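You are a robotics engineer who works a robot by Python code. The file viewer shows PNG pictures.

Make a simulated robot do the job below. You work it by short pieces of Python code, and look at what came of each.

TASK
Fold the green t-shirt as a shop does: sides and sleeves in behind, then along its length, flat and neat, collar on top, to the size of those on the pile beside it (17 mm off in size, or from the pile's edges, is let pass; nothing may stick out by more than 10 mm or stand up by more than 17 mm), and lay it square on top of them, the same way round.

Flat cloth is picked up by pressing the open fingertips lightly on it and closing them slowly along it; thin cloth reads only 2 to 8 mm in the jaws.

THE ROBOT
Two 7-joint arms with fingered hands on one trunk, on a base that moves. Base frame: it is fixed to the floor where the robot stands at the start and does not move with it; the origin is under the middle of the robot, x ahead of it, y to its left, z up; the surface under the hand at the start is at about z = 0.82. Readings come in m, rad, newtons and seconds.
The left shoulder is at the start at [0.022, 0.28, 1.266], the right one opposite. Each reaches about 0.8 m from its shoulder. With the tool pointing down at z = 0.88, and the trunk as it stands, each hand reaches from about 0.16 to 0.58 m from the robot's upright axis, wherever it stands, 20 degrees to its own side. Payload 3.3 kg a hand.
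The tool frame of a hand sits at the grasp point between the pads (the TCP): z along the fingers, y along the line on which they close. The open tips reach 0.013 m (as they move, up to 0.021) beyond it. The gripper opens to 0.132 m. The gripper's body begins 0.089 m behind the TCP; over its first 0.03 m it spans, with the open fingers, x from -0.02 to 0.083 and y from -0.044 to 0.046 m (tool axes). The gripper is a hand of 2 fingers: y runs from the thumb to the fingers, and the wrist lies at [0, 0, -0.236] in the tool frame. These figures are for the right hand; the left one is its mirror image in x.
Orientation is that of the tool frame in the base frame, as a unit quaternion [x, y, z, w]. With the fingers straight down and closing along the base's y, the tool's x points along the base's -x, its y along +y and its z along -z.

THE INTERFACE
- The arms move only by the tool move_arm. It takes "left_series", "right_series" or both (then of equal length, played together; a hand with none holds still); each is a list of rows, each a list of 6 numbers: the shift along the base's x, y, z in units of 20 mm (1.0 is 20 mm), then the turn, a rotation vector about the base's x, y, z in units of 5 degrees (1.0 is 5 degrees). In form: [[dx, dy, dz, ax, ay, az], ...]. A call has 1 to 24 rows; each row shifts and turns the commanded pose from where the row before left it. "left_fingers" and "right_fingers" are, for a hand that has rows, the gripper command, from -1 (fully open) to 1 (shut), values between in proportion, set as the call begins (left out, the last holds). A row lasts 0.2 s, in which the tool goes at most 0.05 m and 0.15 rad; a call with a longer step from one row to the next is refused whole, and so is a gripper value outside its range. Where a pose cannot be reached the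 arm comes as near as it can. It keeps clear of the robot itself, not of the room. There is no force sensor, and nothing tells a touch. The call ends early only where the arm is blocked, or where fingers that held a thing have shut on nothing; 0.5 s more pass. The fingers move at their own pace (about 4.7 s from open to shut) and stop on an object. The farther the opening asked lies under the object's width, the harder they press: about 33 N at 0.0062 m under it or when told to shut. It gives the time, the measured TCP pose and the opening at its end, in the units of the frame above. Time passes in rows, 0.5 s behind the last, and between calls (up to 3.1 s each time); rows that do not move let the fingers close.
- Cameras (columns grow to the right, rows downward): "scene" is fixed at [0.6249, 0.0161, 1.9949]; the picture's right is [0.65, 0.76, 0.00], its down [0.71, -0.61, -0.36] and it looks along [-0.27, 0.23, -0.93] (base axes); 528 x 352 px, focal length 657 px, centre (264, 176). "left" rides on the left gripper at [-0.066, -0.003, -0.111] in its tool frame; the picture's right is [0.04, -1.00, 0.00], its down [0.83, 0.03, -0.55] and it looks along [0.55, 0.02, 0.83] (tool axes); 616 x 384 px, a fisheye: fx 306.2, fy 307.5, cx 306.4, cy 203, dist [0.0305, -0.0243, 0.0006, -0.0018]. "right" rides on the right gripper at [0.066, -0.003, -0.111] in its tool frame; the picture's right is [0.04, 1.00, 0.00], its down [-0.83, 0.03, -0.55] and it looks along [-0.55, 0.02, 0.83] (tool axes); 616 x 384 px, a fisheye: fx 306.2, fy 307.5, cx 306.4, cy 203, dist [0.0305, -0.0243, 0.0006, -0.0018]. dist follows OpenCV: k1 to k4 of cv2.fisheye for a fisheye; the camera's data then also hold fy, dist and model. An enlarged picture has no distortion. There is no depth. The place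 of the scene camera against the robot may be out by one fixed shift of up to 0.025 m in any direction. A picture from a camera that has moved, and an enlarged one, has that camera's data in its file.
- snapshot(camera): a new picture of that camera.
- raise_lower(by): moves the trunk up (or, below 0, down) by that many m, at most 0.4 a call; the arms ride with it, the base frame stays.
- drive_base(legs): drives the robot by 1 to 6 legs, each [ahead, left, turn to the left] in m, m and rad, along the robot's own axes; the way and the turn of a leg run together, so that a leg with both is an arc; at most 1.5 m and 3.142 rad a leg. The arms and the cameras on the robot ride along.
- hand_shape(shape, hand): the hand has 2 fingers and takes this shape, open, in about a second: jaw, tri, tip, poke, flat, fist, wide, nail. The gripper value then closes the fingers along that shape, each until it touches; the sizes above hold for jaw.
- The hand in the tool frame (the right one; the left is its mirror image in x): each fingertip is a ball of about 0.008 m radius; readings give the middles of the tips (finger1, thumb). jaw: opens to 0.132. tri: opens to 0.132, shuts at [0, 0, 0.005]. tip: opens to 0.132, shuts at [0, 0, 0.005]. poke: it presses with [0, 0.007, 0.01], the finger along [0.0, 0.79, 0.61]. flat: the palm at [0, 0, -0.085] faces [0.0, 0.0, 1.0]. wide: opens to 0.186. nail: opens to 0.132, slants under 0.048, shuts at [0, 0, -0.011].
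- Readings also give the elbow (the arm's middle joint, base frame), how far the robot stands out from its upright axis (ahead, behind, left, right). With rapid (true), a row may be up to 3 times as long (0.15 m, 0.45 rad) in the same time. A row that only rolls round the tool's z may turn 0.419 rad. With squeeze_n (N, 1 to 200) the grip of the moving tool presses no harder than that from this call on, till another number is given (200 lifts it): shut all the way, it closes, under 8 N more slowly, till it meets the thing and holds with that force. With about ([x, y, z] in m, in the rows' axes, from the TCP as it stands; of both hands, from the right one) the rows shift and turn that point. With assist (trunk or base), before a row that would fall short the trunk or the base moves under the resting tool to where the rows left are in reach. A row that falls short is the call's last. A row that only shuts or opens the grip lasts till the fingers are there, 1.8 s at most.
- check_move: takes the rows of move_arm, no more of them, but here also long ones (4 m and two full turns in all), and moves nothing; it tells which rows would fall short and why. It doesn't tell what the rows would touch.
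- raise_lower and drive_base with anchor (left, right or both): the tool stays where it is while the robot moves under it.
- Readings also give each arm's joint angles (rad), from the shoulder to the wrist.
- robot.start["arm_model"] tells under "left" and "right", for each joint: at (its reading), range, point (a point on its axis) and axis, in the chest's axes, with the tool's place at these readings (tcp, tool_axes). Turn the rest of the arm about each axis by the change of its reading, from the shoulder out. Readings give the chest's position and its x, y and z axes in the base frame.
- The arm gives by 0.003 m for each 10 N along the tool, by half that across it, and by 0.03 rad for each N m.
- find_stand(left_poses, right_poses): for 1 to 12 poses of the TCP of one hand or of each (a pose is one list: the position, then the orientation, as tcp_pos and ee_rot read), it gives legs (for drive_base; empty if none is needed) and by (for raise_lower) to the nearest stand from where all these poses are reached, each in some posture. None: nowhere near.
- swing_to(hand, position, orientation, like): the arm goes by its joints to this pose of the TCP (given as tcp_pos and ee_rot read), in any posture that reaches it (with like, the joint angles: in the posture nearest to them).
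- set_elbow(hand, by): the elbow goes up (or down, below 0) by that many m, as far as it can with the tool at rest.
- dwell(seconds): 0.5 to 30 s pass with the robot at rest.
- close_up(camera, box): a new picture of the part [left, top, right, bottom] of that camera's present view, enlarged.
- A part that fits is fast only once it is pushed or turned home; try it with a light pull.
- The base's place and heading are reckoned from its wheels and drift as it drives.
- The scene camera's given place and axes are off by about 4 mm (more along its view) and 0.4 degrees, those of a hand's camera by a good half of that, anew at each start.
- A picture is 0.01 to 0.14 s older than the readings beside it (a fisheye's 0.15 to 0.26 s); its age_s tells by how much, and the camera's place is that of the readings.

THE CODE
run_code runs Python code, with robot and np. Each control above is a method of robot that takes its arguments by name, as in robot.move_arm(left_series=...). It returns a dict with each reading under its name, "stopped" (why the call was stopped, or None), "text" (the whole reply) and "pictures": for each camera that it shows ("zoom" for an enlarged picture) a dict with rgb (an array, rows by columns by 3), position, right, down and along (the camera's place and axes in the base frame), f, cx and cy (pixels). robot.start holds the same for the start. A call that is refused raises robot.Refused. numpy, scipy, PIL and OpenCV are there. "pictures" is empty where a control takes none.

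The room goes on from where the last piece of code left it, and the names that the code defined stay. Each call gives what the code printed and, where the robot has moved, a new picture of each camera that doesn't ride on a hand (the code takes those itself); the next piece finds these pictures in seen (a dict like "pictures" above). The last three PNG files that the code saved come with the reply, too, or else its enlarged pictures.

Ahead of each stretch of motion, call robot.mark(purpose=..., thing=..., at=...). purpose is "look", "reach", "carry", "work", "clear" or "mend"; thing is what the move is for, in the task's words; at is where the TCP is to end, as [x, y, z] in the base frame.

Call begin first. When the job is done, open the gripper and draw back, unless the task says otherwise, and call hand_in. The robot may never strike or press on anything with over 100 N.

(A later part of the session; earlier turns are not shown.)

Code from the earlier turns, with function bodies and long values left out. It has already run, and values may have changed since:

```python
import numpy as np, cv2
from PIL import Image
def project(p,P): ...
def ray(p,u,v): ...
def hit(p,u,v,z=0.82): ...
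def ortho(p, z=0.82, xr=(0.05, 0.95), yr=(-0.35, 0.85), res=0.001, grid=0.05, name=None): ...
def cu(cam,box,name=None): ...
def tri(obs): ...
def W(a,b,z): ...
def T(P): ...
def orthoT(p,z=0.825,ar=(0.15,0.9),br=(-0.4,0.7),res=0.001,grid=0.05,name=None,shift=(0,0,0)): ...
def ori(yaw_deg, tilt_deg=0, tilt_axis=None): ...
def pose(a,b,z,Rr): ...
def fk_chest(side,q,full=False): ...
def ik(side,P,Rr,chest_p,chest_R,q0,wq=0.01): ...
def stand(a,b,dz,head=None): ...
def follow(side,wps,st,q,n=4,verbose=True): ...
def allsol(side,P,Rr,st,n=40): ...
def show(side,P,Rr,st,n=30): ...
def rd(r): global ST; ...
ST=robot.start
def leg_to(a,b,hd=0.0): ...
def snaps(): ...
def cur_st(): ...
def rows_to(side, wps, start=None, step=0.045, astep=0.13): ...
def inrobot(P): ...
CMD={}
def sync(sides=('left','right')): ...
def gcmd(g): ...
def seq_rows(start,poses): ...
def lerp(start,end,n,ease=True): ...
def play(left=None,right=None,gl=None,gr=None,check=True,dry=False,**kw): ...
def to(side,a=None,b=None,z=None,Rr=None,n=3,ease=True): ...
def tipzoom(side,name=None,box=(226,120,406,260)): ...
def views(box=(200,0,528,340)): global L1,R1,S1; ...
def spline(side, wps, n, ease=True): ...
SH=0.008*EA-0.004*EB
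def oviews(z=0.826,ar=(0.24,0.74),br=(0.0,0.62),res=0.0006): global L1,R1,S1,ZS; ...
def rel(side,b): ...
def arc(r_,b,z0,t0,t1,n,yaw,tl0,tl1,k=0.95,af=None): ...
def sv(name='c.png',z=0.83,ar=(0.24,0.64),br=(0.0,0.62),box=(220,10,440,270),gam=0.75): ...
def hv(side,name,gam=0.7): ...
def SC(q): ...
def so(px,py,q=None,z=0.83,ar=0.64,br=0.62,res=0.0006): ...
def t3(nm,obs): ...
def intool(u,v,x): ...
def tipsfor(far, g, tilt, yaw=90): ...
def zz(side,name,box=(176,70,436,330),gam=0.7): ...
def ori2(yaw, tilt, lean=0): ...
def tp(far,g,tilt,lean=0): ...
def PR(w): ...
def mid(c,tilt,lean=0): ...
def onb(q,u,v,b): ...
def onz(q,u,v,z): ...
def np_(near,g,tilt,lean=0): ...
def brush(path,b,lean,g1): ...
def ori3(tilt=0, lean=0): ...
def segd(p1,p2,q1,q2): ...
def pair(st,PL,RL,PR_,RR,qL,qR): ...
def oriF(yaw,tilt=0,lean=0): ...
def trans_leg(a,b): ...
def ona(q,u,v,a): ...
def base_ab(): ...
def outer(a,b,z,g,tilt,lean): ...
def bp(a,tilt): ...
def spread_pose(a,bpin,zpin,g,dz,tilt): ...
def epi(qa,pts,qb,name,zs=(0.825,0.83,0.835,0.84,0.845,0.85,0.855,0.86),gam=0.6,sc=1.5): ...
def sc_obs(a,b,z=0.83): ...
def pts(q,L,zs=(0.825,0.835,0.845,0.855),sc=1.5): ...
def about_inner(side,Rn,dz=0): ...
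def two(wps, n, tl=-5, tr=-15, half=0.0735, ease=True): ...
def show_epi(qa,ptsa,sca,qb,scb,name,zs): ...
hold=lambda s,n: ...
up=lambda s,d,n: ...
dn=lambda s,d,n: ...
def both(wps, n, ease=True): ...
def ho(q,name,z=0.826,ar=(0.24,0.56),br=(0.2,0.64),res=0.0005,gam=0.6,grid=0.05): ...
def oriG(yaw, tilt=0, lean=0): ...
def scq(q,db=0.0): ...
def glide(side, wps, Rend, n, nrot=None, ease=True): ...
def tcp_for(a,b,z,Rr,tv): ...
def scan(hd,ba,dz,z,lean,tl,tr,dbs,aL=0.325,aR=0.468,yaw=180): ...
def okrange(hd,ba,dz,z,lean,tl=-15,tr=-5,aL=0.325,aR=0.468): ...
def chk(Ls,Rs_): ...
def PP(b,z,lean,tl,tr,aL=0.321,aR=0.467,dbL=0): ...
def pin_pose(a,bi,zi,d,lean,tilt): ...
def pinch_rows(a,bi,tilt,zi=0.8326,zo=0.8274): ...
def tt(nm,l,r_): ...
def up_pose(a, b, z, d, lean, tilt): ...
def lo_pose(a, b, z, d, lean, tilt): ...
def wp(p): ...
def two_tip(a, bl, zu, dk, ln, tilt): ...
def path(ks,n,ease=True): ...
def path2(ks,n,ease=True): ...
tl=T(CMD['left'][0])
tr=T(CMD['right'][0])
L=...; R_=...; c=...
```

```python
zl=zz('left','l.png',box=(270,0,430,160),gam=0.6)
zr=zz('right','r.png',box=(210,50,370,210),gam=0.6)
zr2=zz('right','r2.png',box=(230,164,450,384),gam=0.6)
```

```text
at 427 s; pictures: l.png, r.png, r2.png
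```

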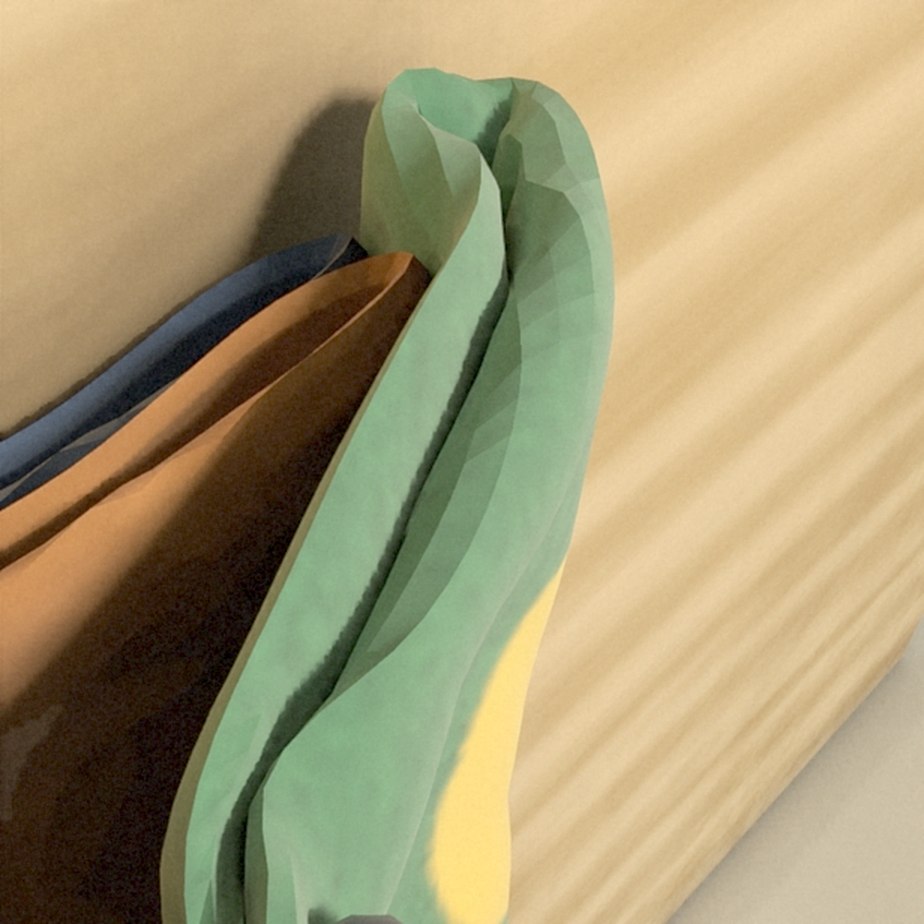

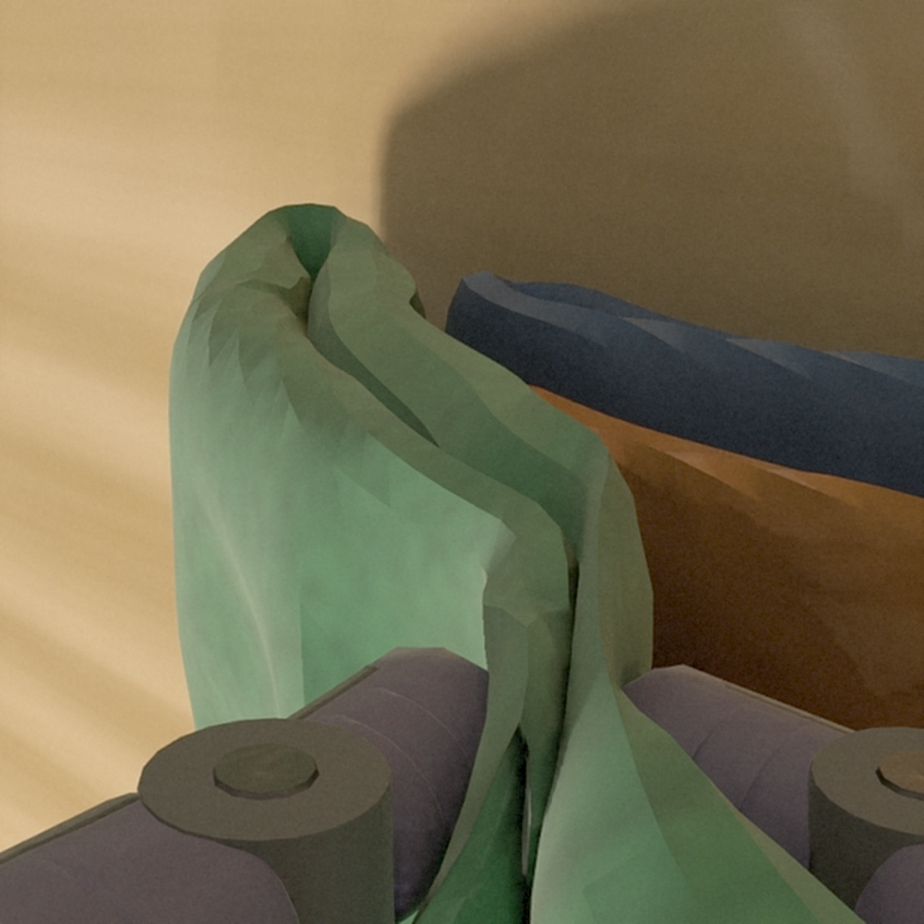

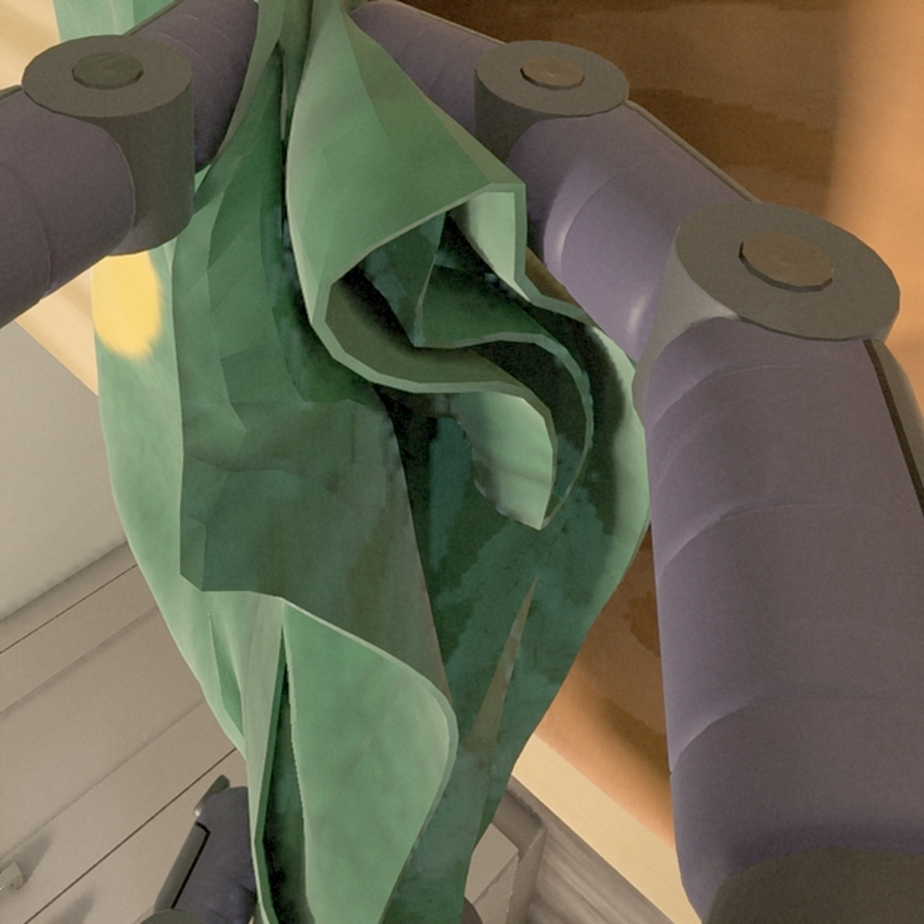

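```python
zl=zz('left','l.png',box=(220,170,370,320),gam=0.6)
zr=zr2
sv('c.png',z=0.90,ar=(0.22,0.62),br=(-0.25,0.20),box=(110,130,340,352))
```

```text
at 427 s; pictures: l.png, c.png
```

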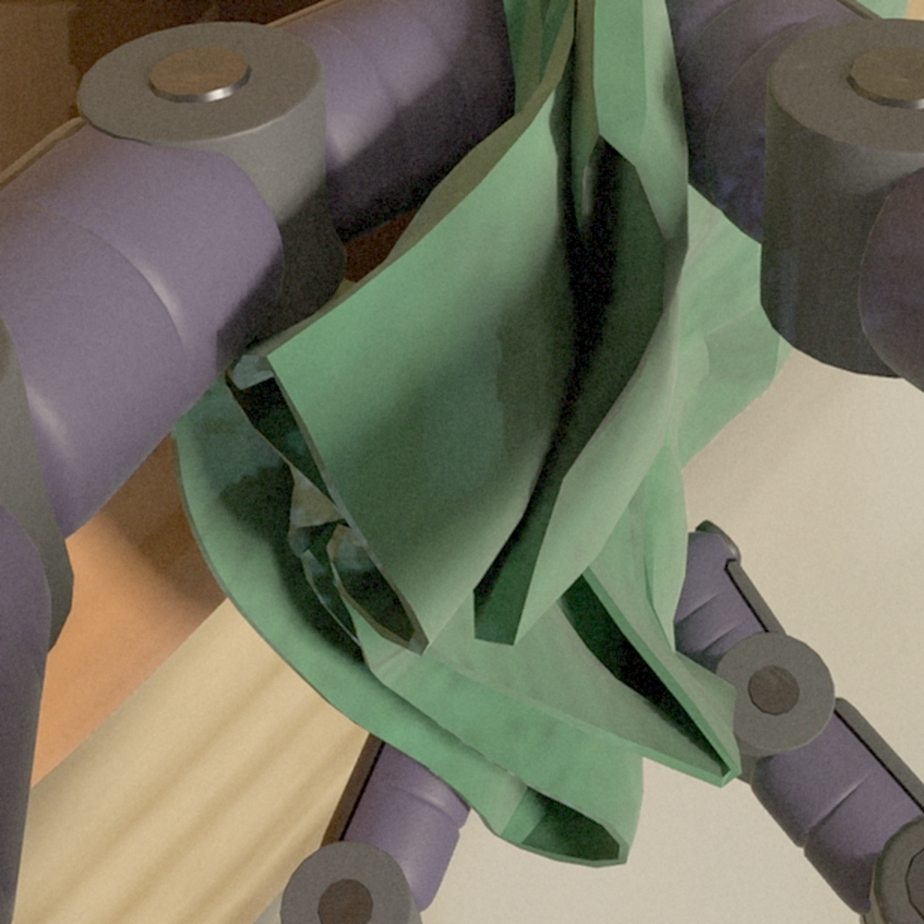

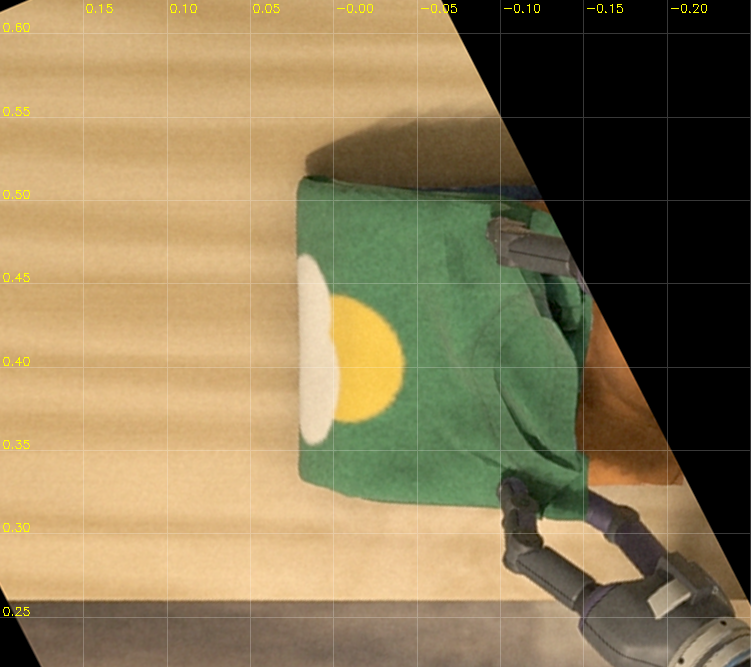

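```python
for u,v in [(175,430),(200,540),(270,650),(380,735)]:
    print('L',[ona(zl,u/1.5,v/1.5,a).tolist() for a in (0.38,0.41,0.44)])
for u,v in [(648,520),(600,620),(540,720),(470,850)]:
    print('R',[ona(zr,u/1.5,v/1.5,a).tolist() for a in (0.38,0.41,0.44)])
tl=T(CMD['left'][0]); tr=T(CMD['right'][0])
L=glide('left',[(tl[0]+0.002,tl[1]-0.03,tl[2]),(tl[0]+0.002,tl[1]-0.03,0.88)],CMD['left'][1],10)
R_=glide('right',[(tr[0]+0.003,tr[1]-0.024,tr[2]),(tr[0]+0.003,tr[1]-0.024,0.881)],CMD['right'][1],10)
print(chk(L,R_))
```

```text
L [[0.38, -0.1362, 0.8908], [0.41, -0.1317, 0.8766], [0.44, -0.1273, 0.8624]]
L [[0.38, -0.1422, 0.9009], [0.41, -0.1389, 0.8886], [0.44, -0.1356, 0.8763]]
L [[0.38, -0.1452, 0.9134], [0.41, -0.1424, 0.9035], [0.44, -0.1397, 0.8936]]
L [[0.38, -0.144, 0.9263], [0.41, -0.1411, 0.9188], [0.44, -0.1381, 0.9113]]
R [[0.38, -0.1241, 0.8427], [0.41, -0.135, 0.8716], [0.44, -0.146, 0.9005]]
R [[0.38, -0.1307, 0.8693], [0.41, -0.1404, 0.8932], [0.44, -0.1501, 0.9171]]
R [[0.38, -0.1348, 0.8926], [0.41, -0.1438, 0.9121], [0.44, -0.1527, 0.9317]]
R [[0.38, -0.14, 0.9164], [0.41, -0.1479, 0.9315], [0.44, -0.1559, 0.9466]]
left hand would fall short: row 1, 2, 3, 4 (row 1: the arm would meet the robot's body; short by 0.006 m and 0.0 rad; another post
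at 427 s; pictures: scene
```

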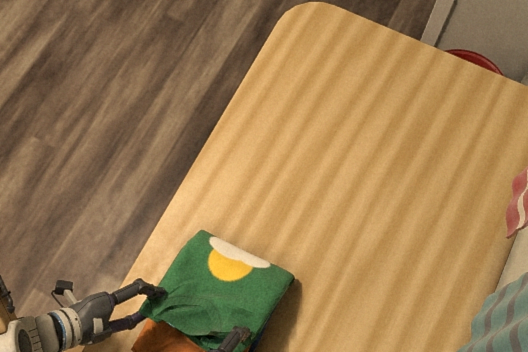

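```python
robot.mark(purpose='carry',thing='green t-shirt',at=[float(x) for x in W(tr[0]+0.003,tr[1]-0.024,0.881)])
r=robot.drive_base(legs=[trans_leg(0.07,-0.60)],anchor='both'); rd(r); sync()
tl=T(CMD['left'][0]); tr=T(CMD['right'][0])
L=glide('left',[(tl[0]+0.002,tl[1]-0.03,tl[2]),(tl[0]+0.002,tl[1]-0.03,0.88)],CMD['left'][1],10)
R_=glide('right',[(tr[0]+0.003,tr[1]-0.024,tr[2]),(tr[0]+0.003,tr[1]-0.024,0.881)],CMD['right'][1],10)
print(chk(L,R_))
sv('c.png',z=0.862,ar=(0.22,0.62),br=(-0.25,0.20),box=(110,130,340,352))
hv('left','l.png'); hv('right','r.png')
```

```text
left abz [ 0.3291 -0.1083  0.9151] gap 0.0 z-> [ 0.44  0.66 -0.61] y-> [ 0.   -0.68 -0.74] q [ 1.66 -0.1  -2.05  1.44 -1.07 -0.79  0.35] elbow [ 0.05 -0.22  1.22]
right abz [ 0.4837 -0.0983  0.9173] gap 0.0 z-> [ 0.08  0.73 -0.68] y-> [ 0.   -0.68 -0.73] q [ 1.64  0.21 -2.07  1.18 -0.43 -0.23 -1.1 ] elbow [ 0.5  -0.5   1.21]
base [ 0.0697 -0.5968] head 57.17 chest [ 0.075 -0.591  1.21 ] t 429.3
OK
at 429 s; pictures: scene, c.png, l.png, r.png
```

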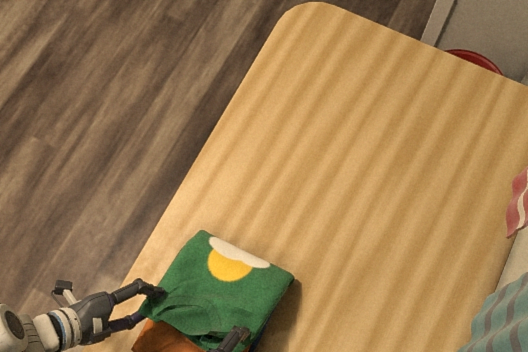

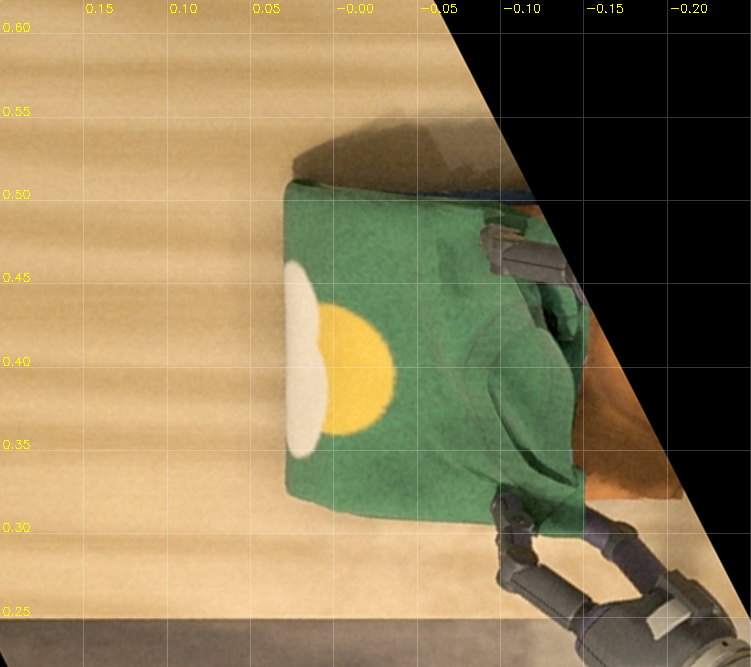

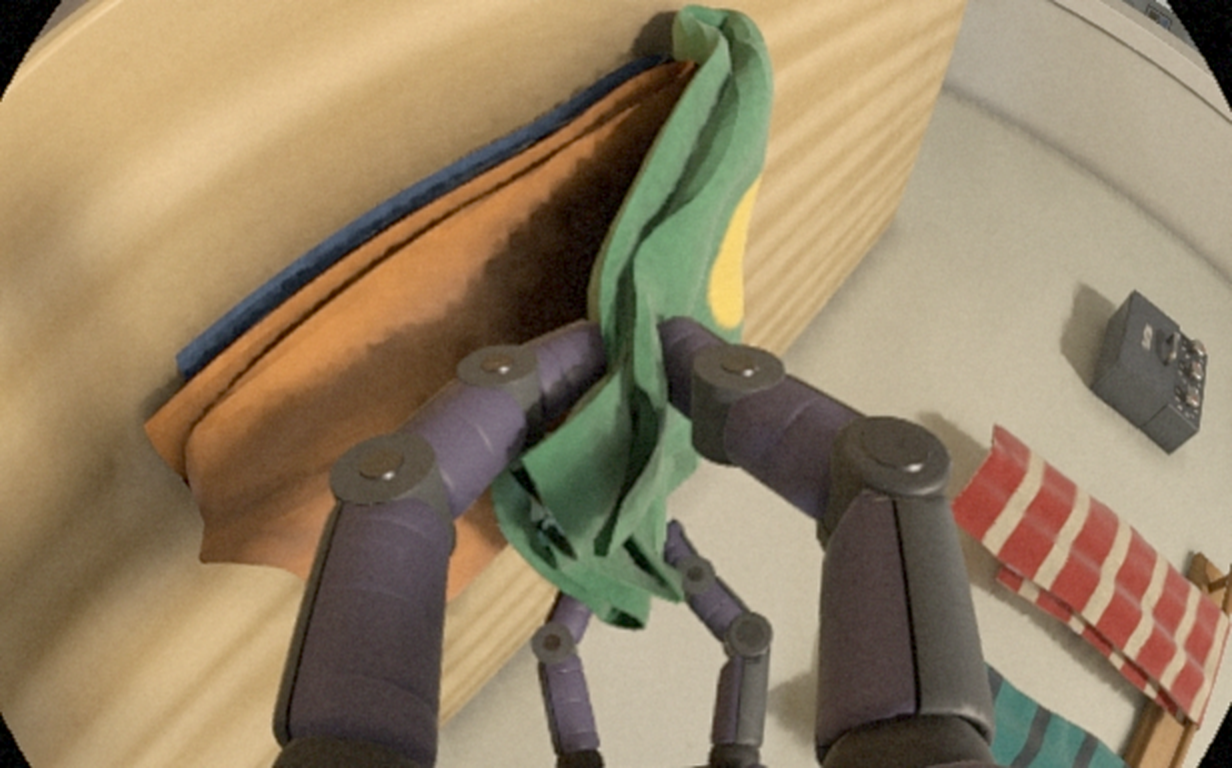

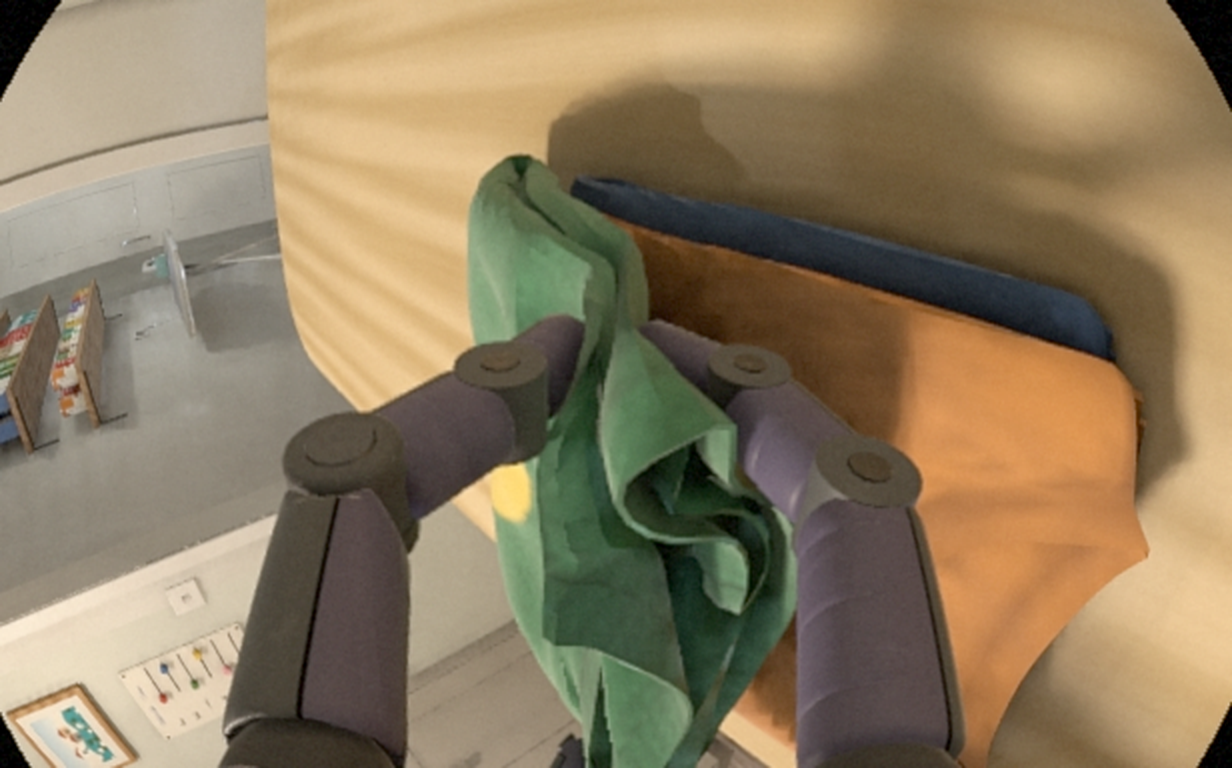

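```python
L=glide('left',[(0.3325,-0.139,0.906)],oriF(180,-26,47),6)
R_=glide('right',[(0.488,-0.1235,0.907)],oriF(180,-5,47),6)
play(L,R_)
sv('c.png',z=0.862,ar=(0.22,0.62),br=(-0.25,0.20),box=(110,130,340,352))
hv('left','l.png'); hv('right','r.png')
```

```text
left abz [ 0.3327 -0.1391  0.9061] gap 0.0 z-> [ 0.44  0.66 -0.61] y-> [ 0.   -0.68 -0.73] q [ 1.62 -0.17 -2.02  1.45 -1.16 -0.84  0.44] elbow [ 0.06 -0.23  1.21]
right abz [ 0.4881 -0.1239  0.9071] gap 0.0 z-> [ 0.08  0.73 -0.68] y-> [ 0.   -0.68 -0.74] q [ 1.64  0.3  -2.09  1.32 -0.4  -0.31 -1.1 ] elbow [ 0.52 -0.52  1.21]
base [ 0.0696 -0.5965] head 57.17 chest [ 0.075 -0.591  1.21 ] t 430.8
  left meas-cmd [ 0.0002 -0.0001  0.0001] tips [[0.3353, -0.1395, 0.897], [0.3357, -0.1266, 0.9114]] tool [[-0.0003, 0.0069, 0.0065], [0.0003, -0.0124, 0.0063]]
  right meas-cmd [ 0.0001 -0.0004  0.0001] tips [[0.4887, -0.127, 0.8964], [0.4883, -0.1129, 0.9099]] tool [[0.0002, 0.01, 0.005], [-0.0003, -0.0095, 0.0062]]
at 431 s; pictures: scene, c.png, l.png, r.png
```

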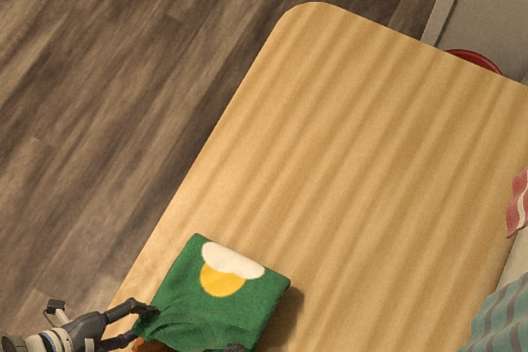

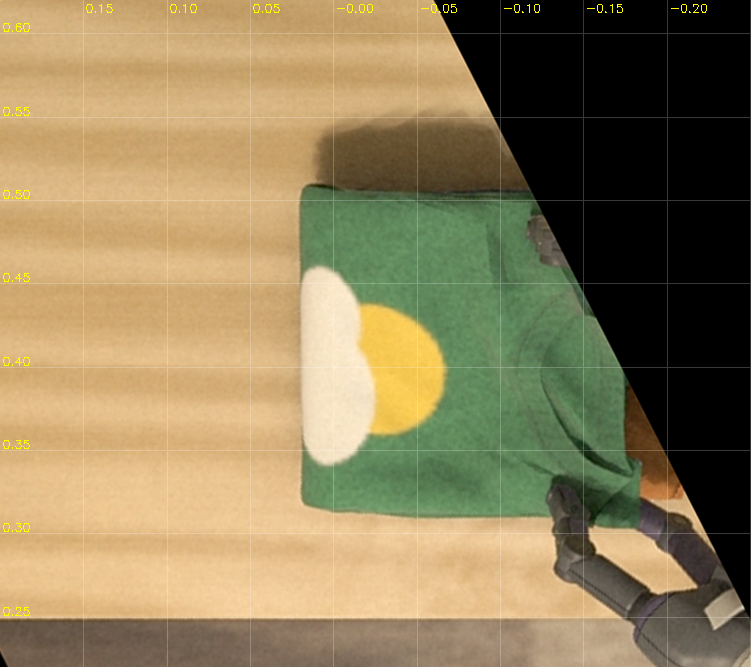

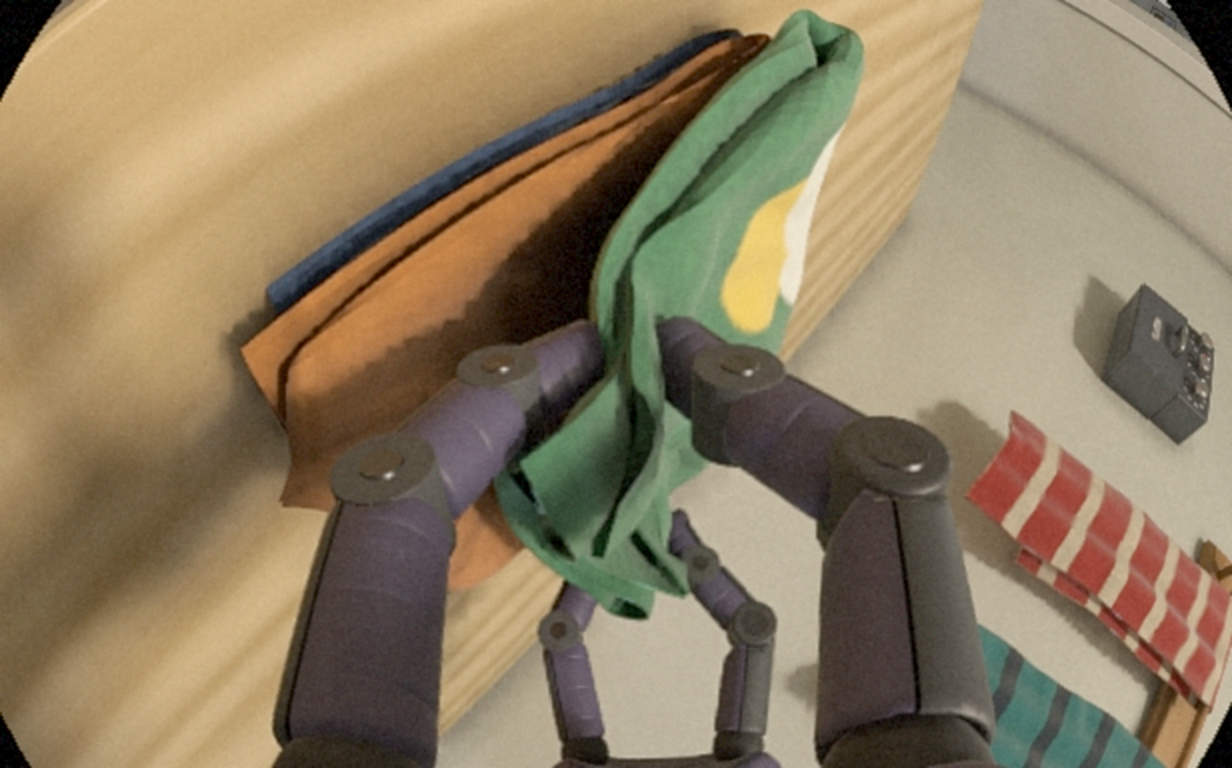

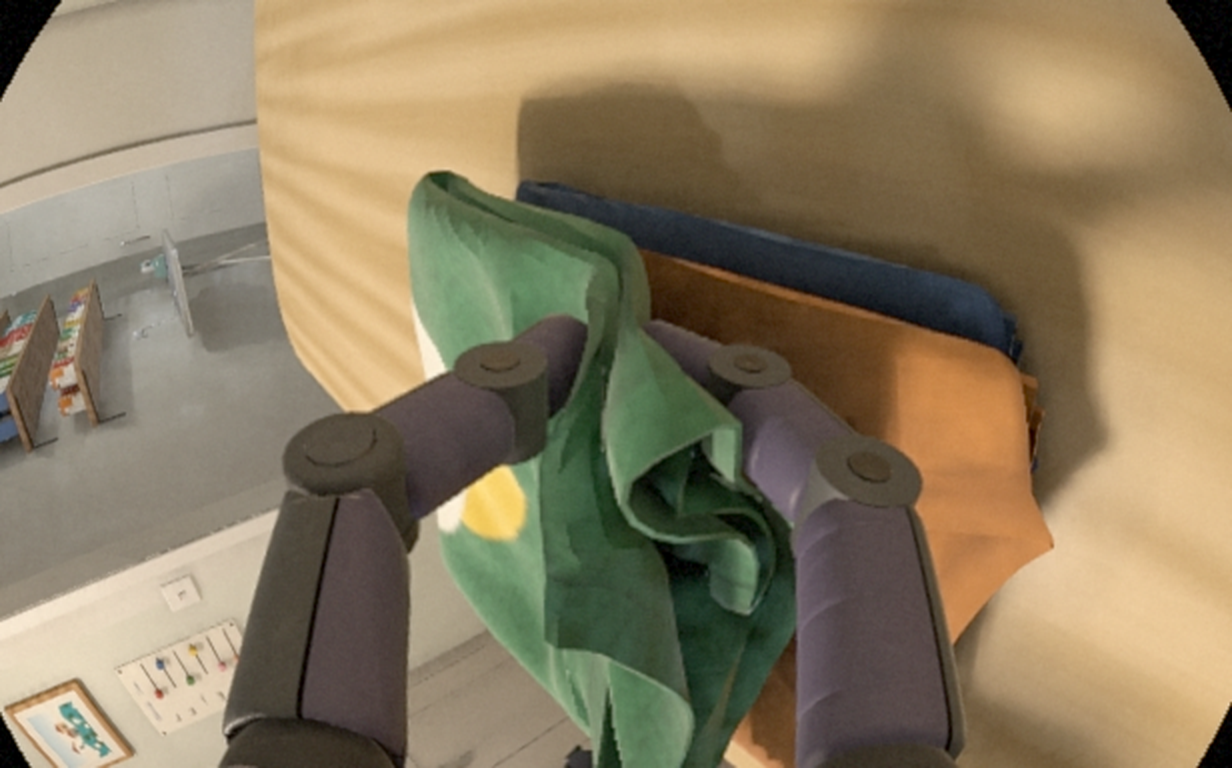

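```python
zl=zz('left','l.png',box=(300,0,460,160),gam=0.6)
zr=zz('right','r.png',box=(180,50,340,210),gam=0.6)
ql=robot.snapshot(camera='left')['pictures']['left']; qr=robot.snapshot(camera='right')['pictures']['right']
for nm,u,v in [('pile near fold corner',768,38),('blue near fold',738,31),('green near fold lo',805,11),('green near fold up',860,35),('pile near hem corner',242,348),('pile near tip',281,505),('pile near shoulder',281,385)]:
    print(nm,[onz(ql,u/2,v/2,z).tolist() for z in (0.835,0.845,0.855,0.865)])
for nm,u,v in [('blue far fold',520,184),('green far fold',430,172),('pile far tip',1053,546),('pile far shoulder',1012,362),('pile far hem',1037,378)]:
    print(nm,[onz(qr,u/2,v/2,z).tolist() for z in (0.835,0.845,0.855,0.865)])
```

```text
pile near fold corner [[0.3429, 0.0397, 0.835], [0.3331, 0.021, 0.845], [0.3233, 0.0022, 0.855], [0.3135, -0.0166, 0.865]]
blue near fold [[0.3314, 0.0141, 0.835], [0.3225, -0.0026, 0.845], [0.3136, -0.0193, 0.855], [0.3048, -0.036, 0.865]]
green near fold lo [[0.3383, 0.0726, 0.835], [0.3289, 0.0511, 0.845], [0.3195, 0.0296, 0.855], [0.31, 0.0081, 0.865]]
green near fold up [[0.3753, 0.154, 0.835], [0.3629, 0.1258, 0.845], [0.3504, 0.0977, 0.855], [0.3379, 0.0695, 0.865]]
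pile near hem corner [[0.3264, -0.1934, 0.835], [0.3179, -0.193, 0.845], [0.3095, -0.1926, 0.855], [0.301, -0.1922, 0.865]]
pile near tip [[0.3846, -0.2172, 0.835], [0.3714, -0.2148, 0.845], [0.3581, -0.2125, 0.855], [0.3449, -0.2102, 0.865]]
pile near shoulder [[0.3453, -0.1917, 0.835], [0.3353, -0.1915, 0.845], [0.3253, -0.1912, 0.855], [0.3153, -0.191, 0.865]]
blue far fold [[0.5051, 0.0125, 0.835], [0.5077, -0.0019, 0.845], [0.5102, -0.0163, 0.855], [0.5128, -0.0307, 0.865]]
green far fold [[0.5029, 0.098, 0.835], [0.5056, 0.078, 0.845], [0.5083, 0.058, 0.855], [0.511, 0.038, 0.865]]
pile far tip [[0.4547, -0.2172, 0.835], [0.4606, -0.2165, 0.845], [0.4664, -0.2159, 0.855], [0.4723, -0.2152, 0.865]]
pile far shoulder [[0.4959, -0.1885, 0.835], [0.499, -0.1897, 0.845], [0.5022, -0.1909, 0.855], [0.5053, -0.1921, 0.865]]
pile far hem [[0.4946, -0.1959, 0.835], [0.4978, -0.1966, 0.845], [0.501, -0.1973, 0.855], [0.5043, -0.198, 0.865]]
at 431 s; pictures: l.png, r.png
```

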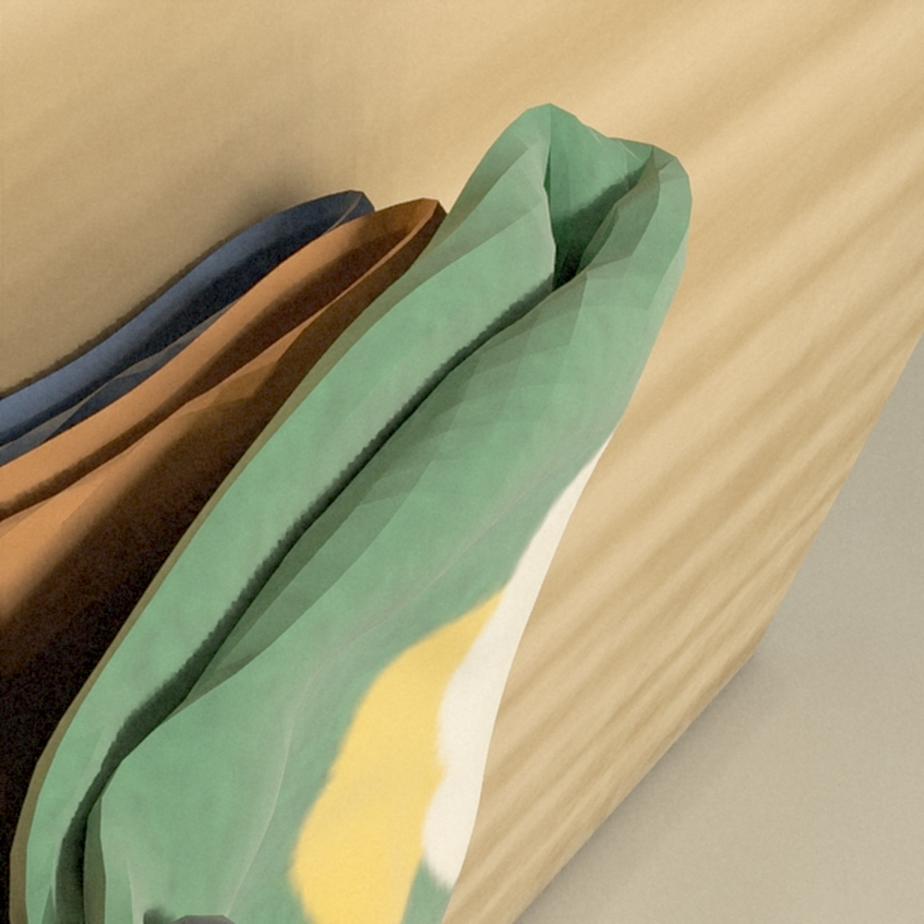

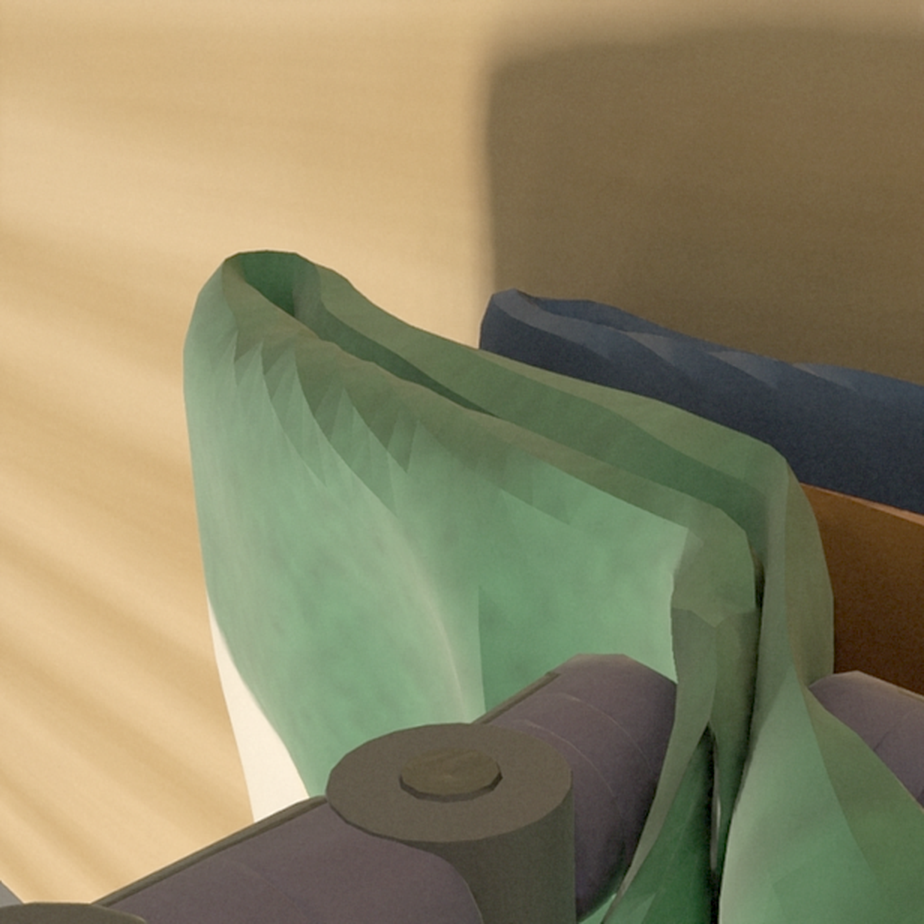

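```python
q0=robot.start['pictures']['scene']
q1=robot.snapshot(camera='scene')['pictures']['scene']
def crop(q,box,s=5):
    im=Image.fromarray((255*(q['rgb']/255.)**0.75).astype(np.uint8)).crop(box); return im.resize((im.width*s,im.height*s),Image.BICUBIC)
box=(110,220,310,352)
A=crop(q0,box);B=crop(q1,box); C=Image.new('RGB',(A.width,A.height*2)); C.paste(A,(0,0)); C.paste(B,(0,A.height)); C.save('c.png')
q=dict(q0); q['rgb']=(255*(q['rgb']/255.)**0.75).astype(np.uint8)
orthoT(q,z=0.85,ar=(0.22,0.62),br=(-0.25,0.20),res=0.0006,name='c0.png',shift=SH)
sv('c1.png',z=0.85,ar=(0.22,0.62),br=(-0.25,0.20),box=(110,130,340,352))
```

```text
at 431 s; pictures: c.png, c0.png, c1.png
```

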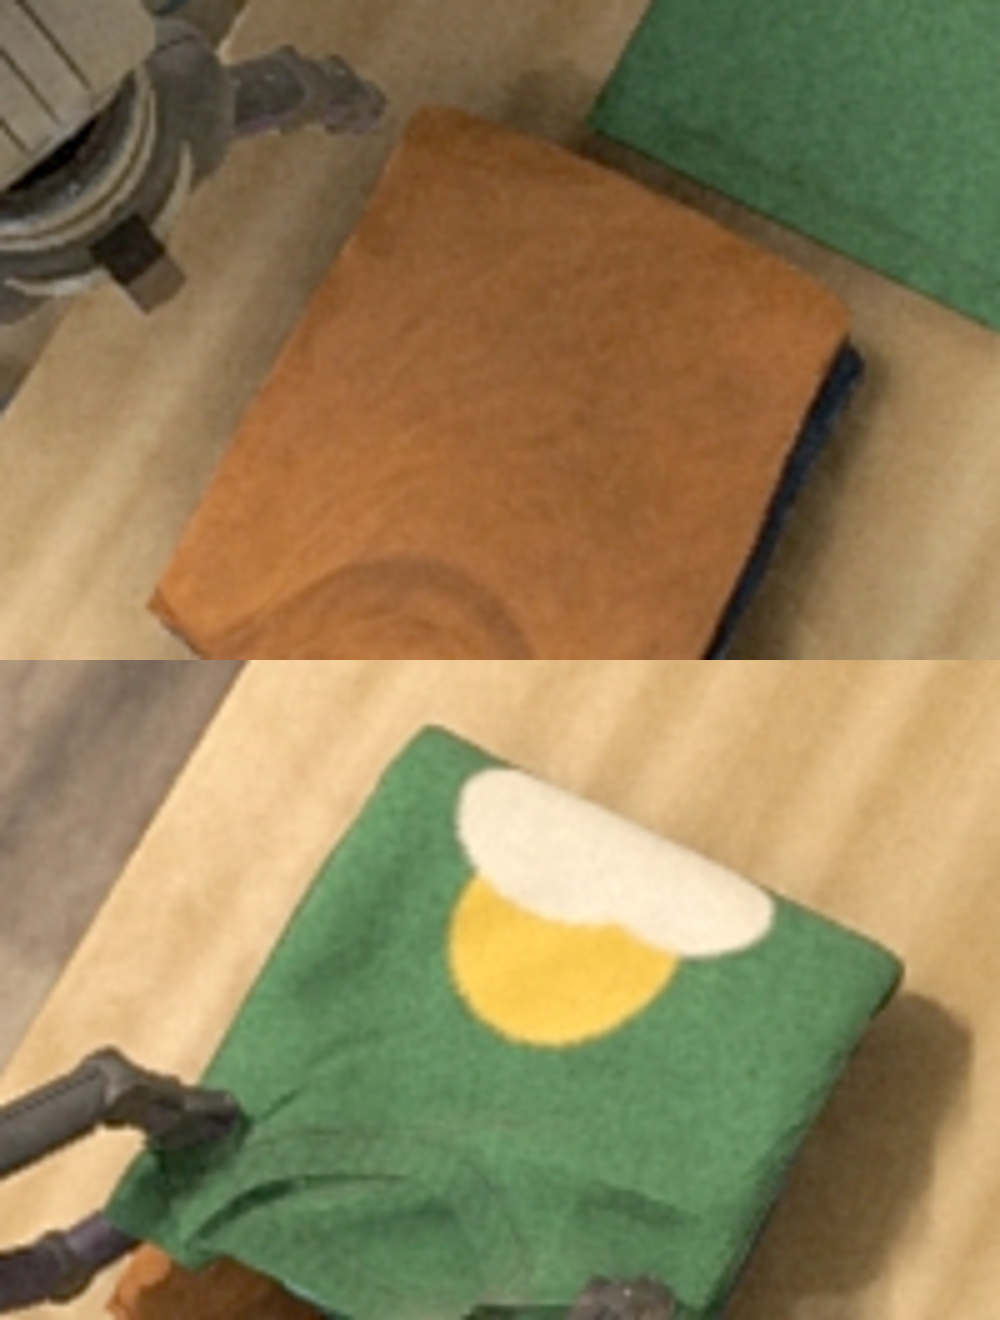

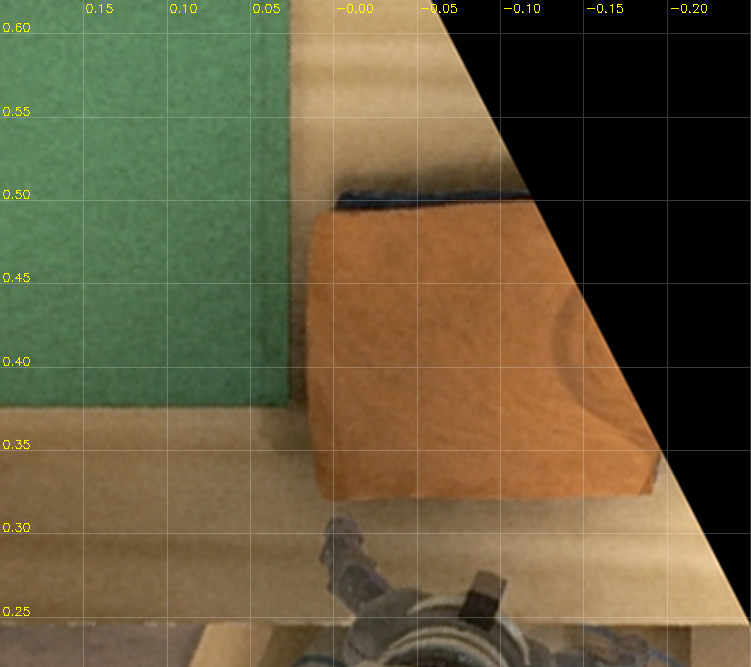

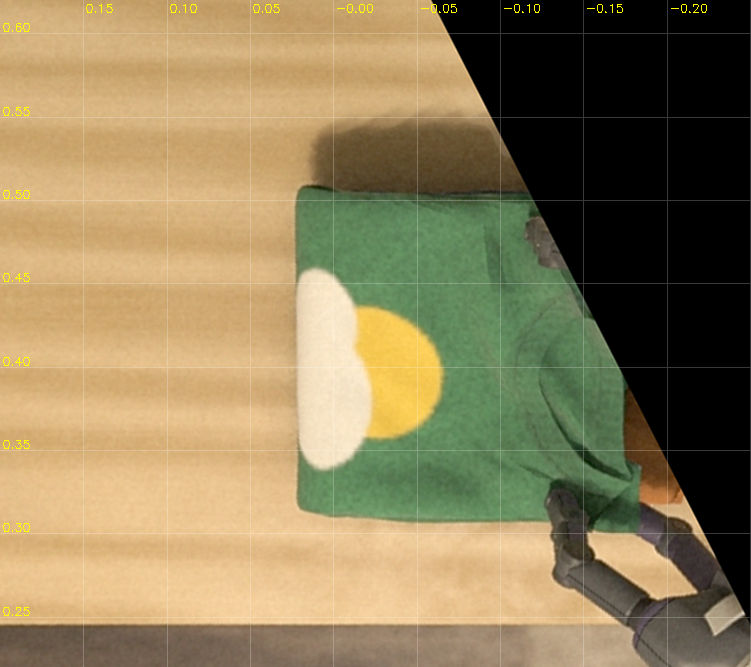

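```python
L=glide('left',[(0.334,-0.154,0.904),(0.3345,-0.1605,0.893),(0.3345,-0.1605,0.879)],oriF(180,-26,47),10)
R_=glide('right',[(0.490,-0.1385,0.905),(0.4905,-0.145,0.894),(0.4905,-0.145,0.880)],oriF(180,-5,47),10)
robot.mark(purpose='carry',thing='green t-shirt',at=[float(x) for x in R_[-1][0]])
play(L,R_)
sv('c.png',z=0.862,ar=(0.22,0.62),br=(-0.25,0.20),box=(110,130,340,352))
hv('left','l.png'); hv('right','r.png')
```

```text
left abz [ 0.3348 -0.1608  0.8795] gap 0.0 z-> [ 0.44  0.66 -0.61] y-> [ 0.   -0.68 -0.73] q [ 1.54 -0.23 -2.04  1.4  -1.17 -0.88  0.47] elbow [ 0.07 -0.24  1.18]
right abz [ 0.491  -0.1452  0.882 ] gap 0.0 z-> [ 0.08  0.73 -0.68] y-> [ 0.   -0.68 -0.74] q [ 1.59  0.35 -2.11  1.39 -0.33 -0.37 -1.14] elbow [ 0.53 -0.53  1.2 ]
base [ 0.0696 -0.5966] head 57.17 chest [ 0.074 -0.592  1.21 ] t 433.4
  left meas-cmd [ 0.0003 -0.0003  0.0005] tips [[0.3375, -0.1611, 0.8704], [0.3378, -0.1483, 0.8848]] tool [[-0.0003, 0.0069, 0.0065], [0.0003, -0.0124, 0.0063]]
  right meas-cmd [ 0.0005 -0.0002  0.002 ] tips [[0.4917, -0.1483, 0.8713], [0.4912, -0.1342, 0.8848]] tool [[0.0002, 0.01, 0.005], [-0.0003, -0.0095, 0.0062]]
at 434 s; pictures: scene, c.png, l.png, r.png
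```

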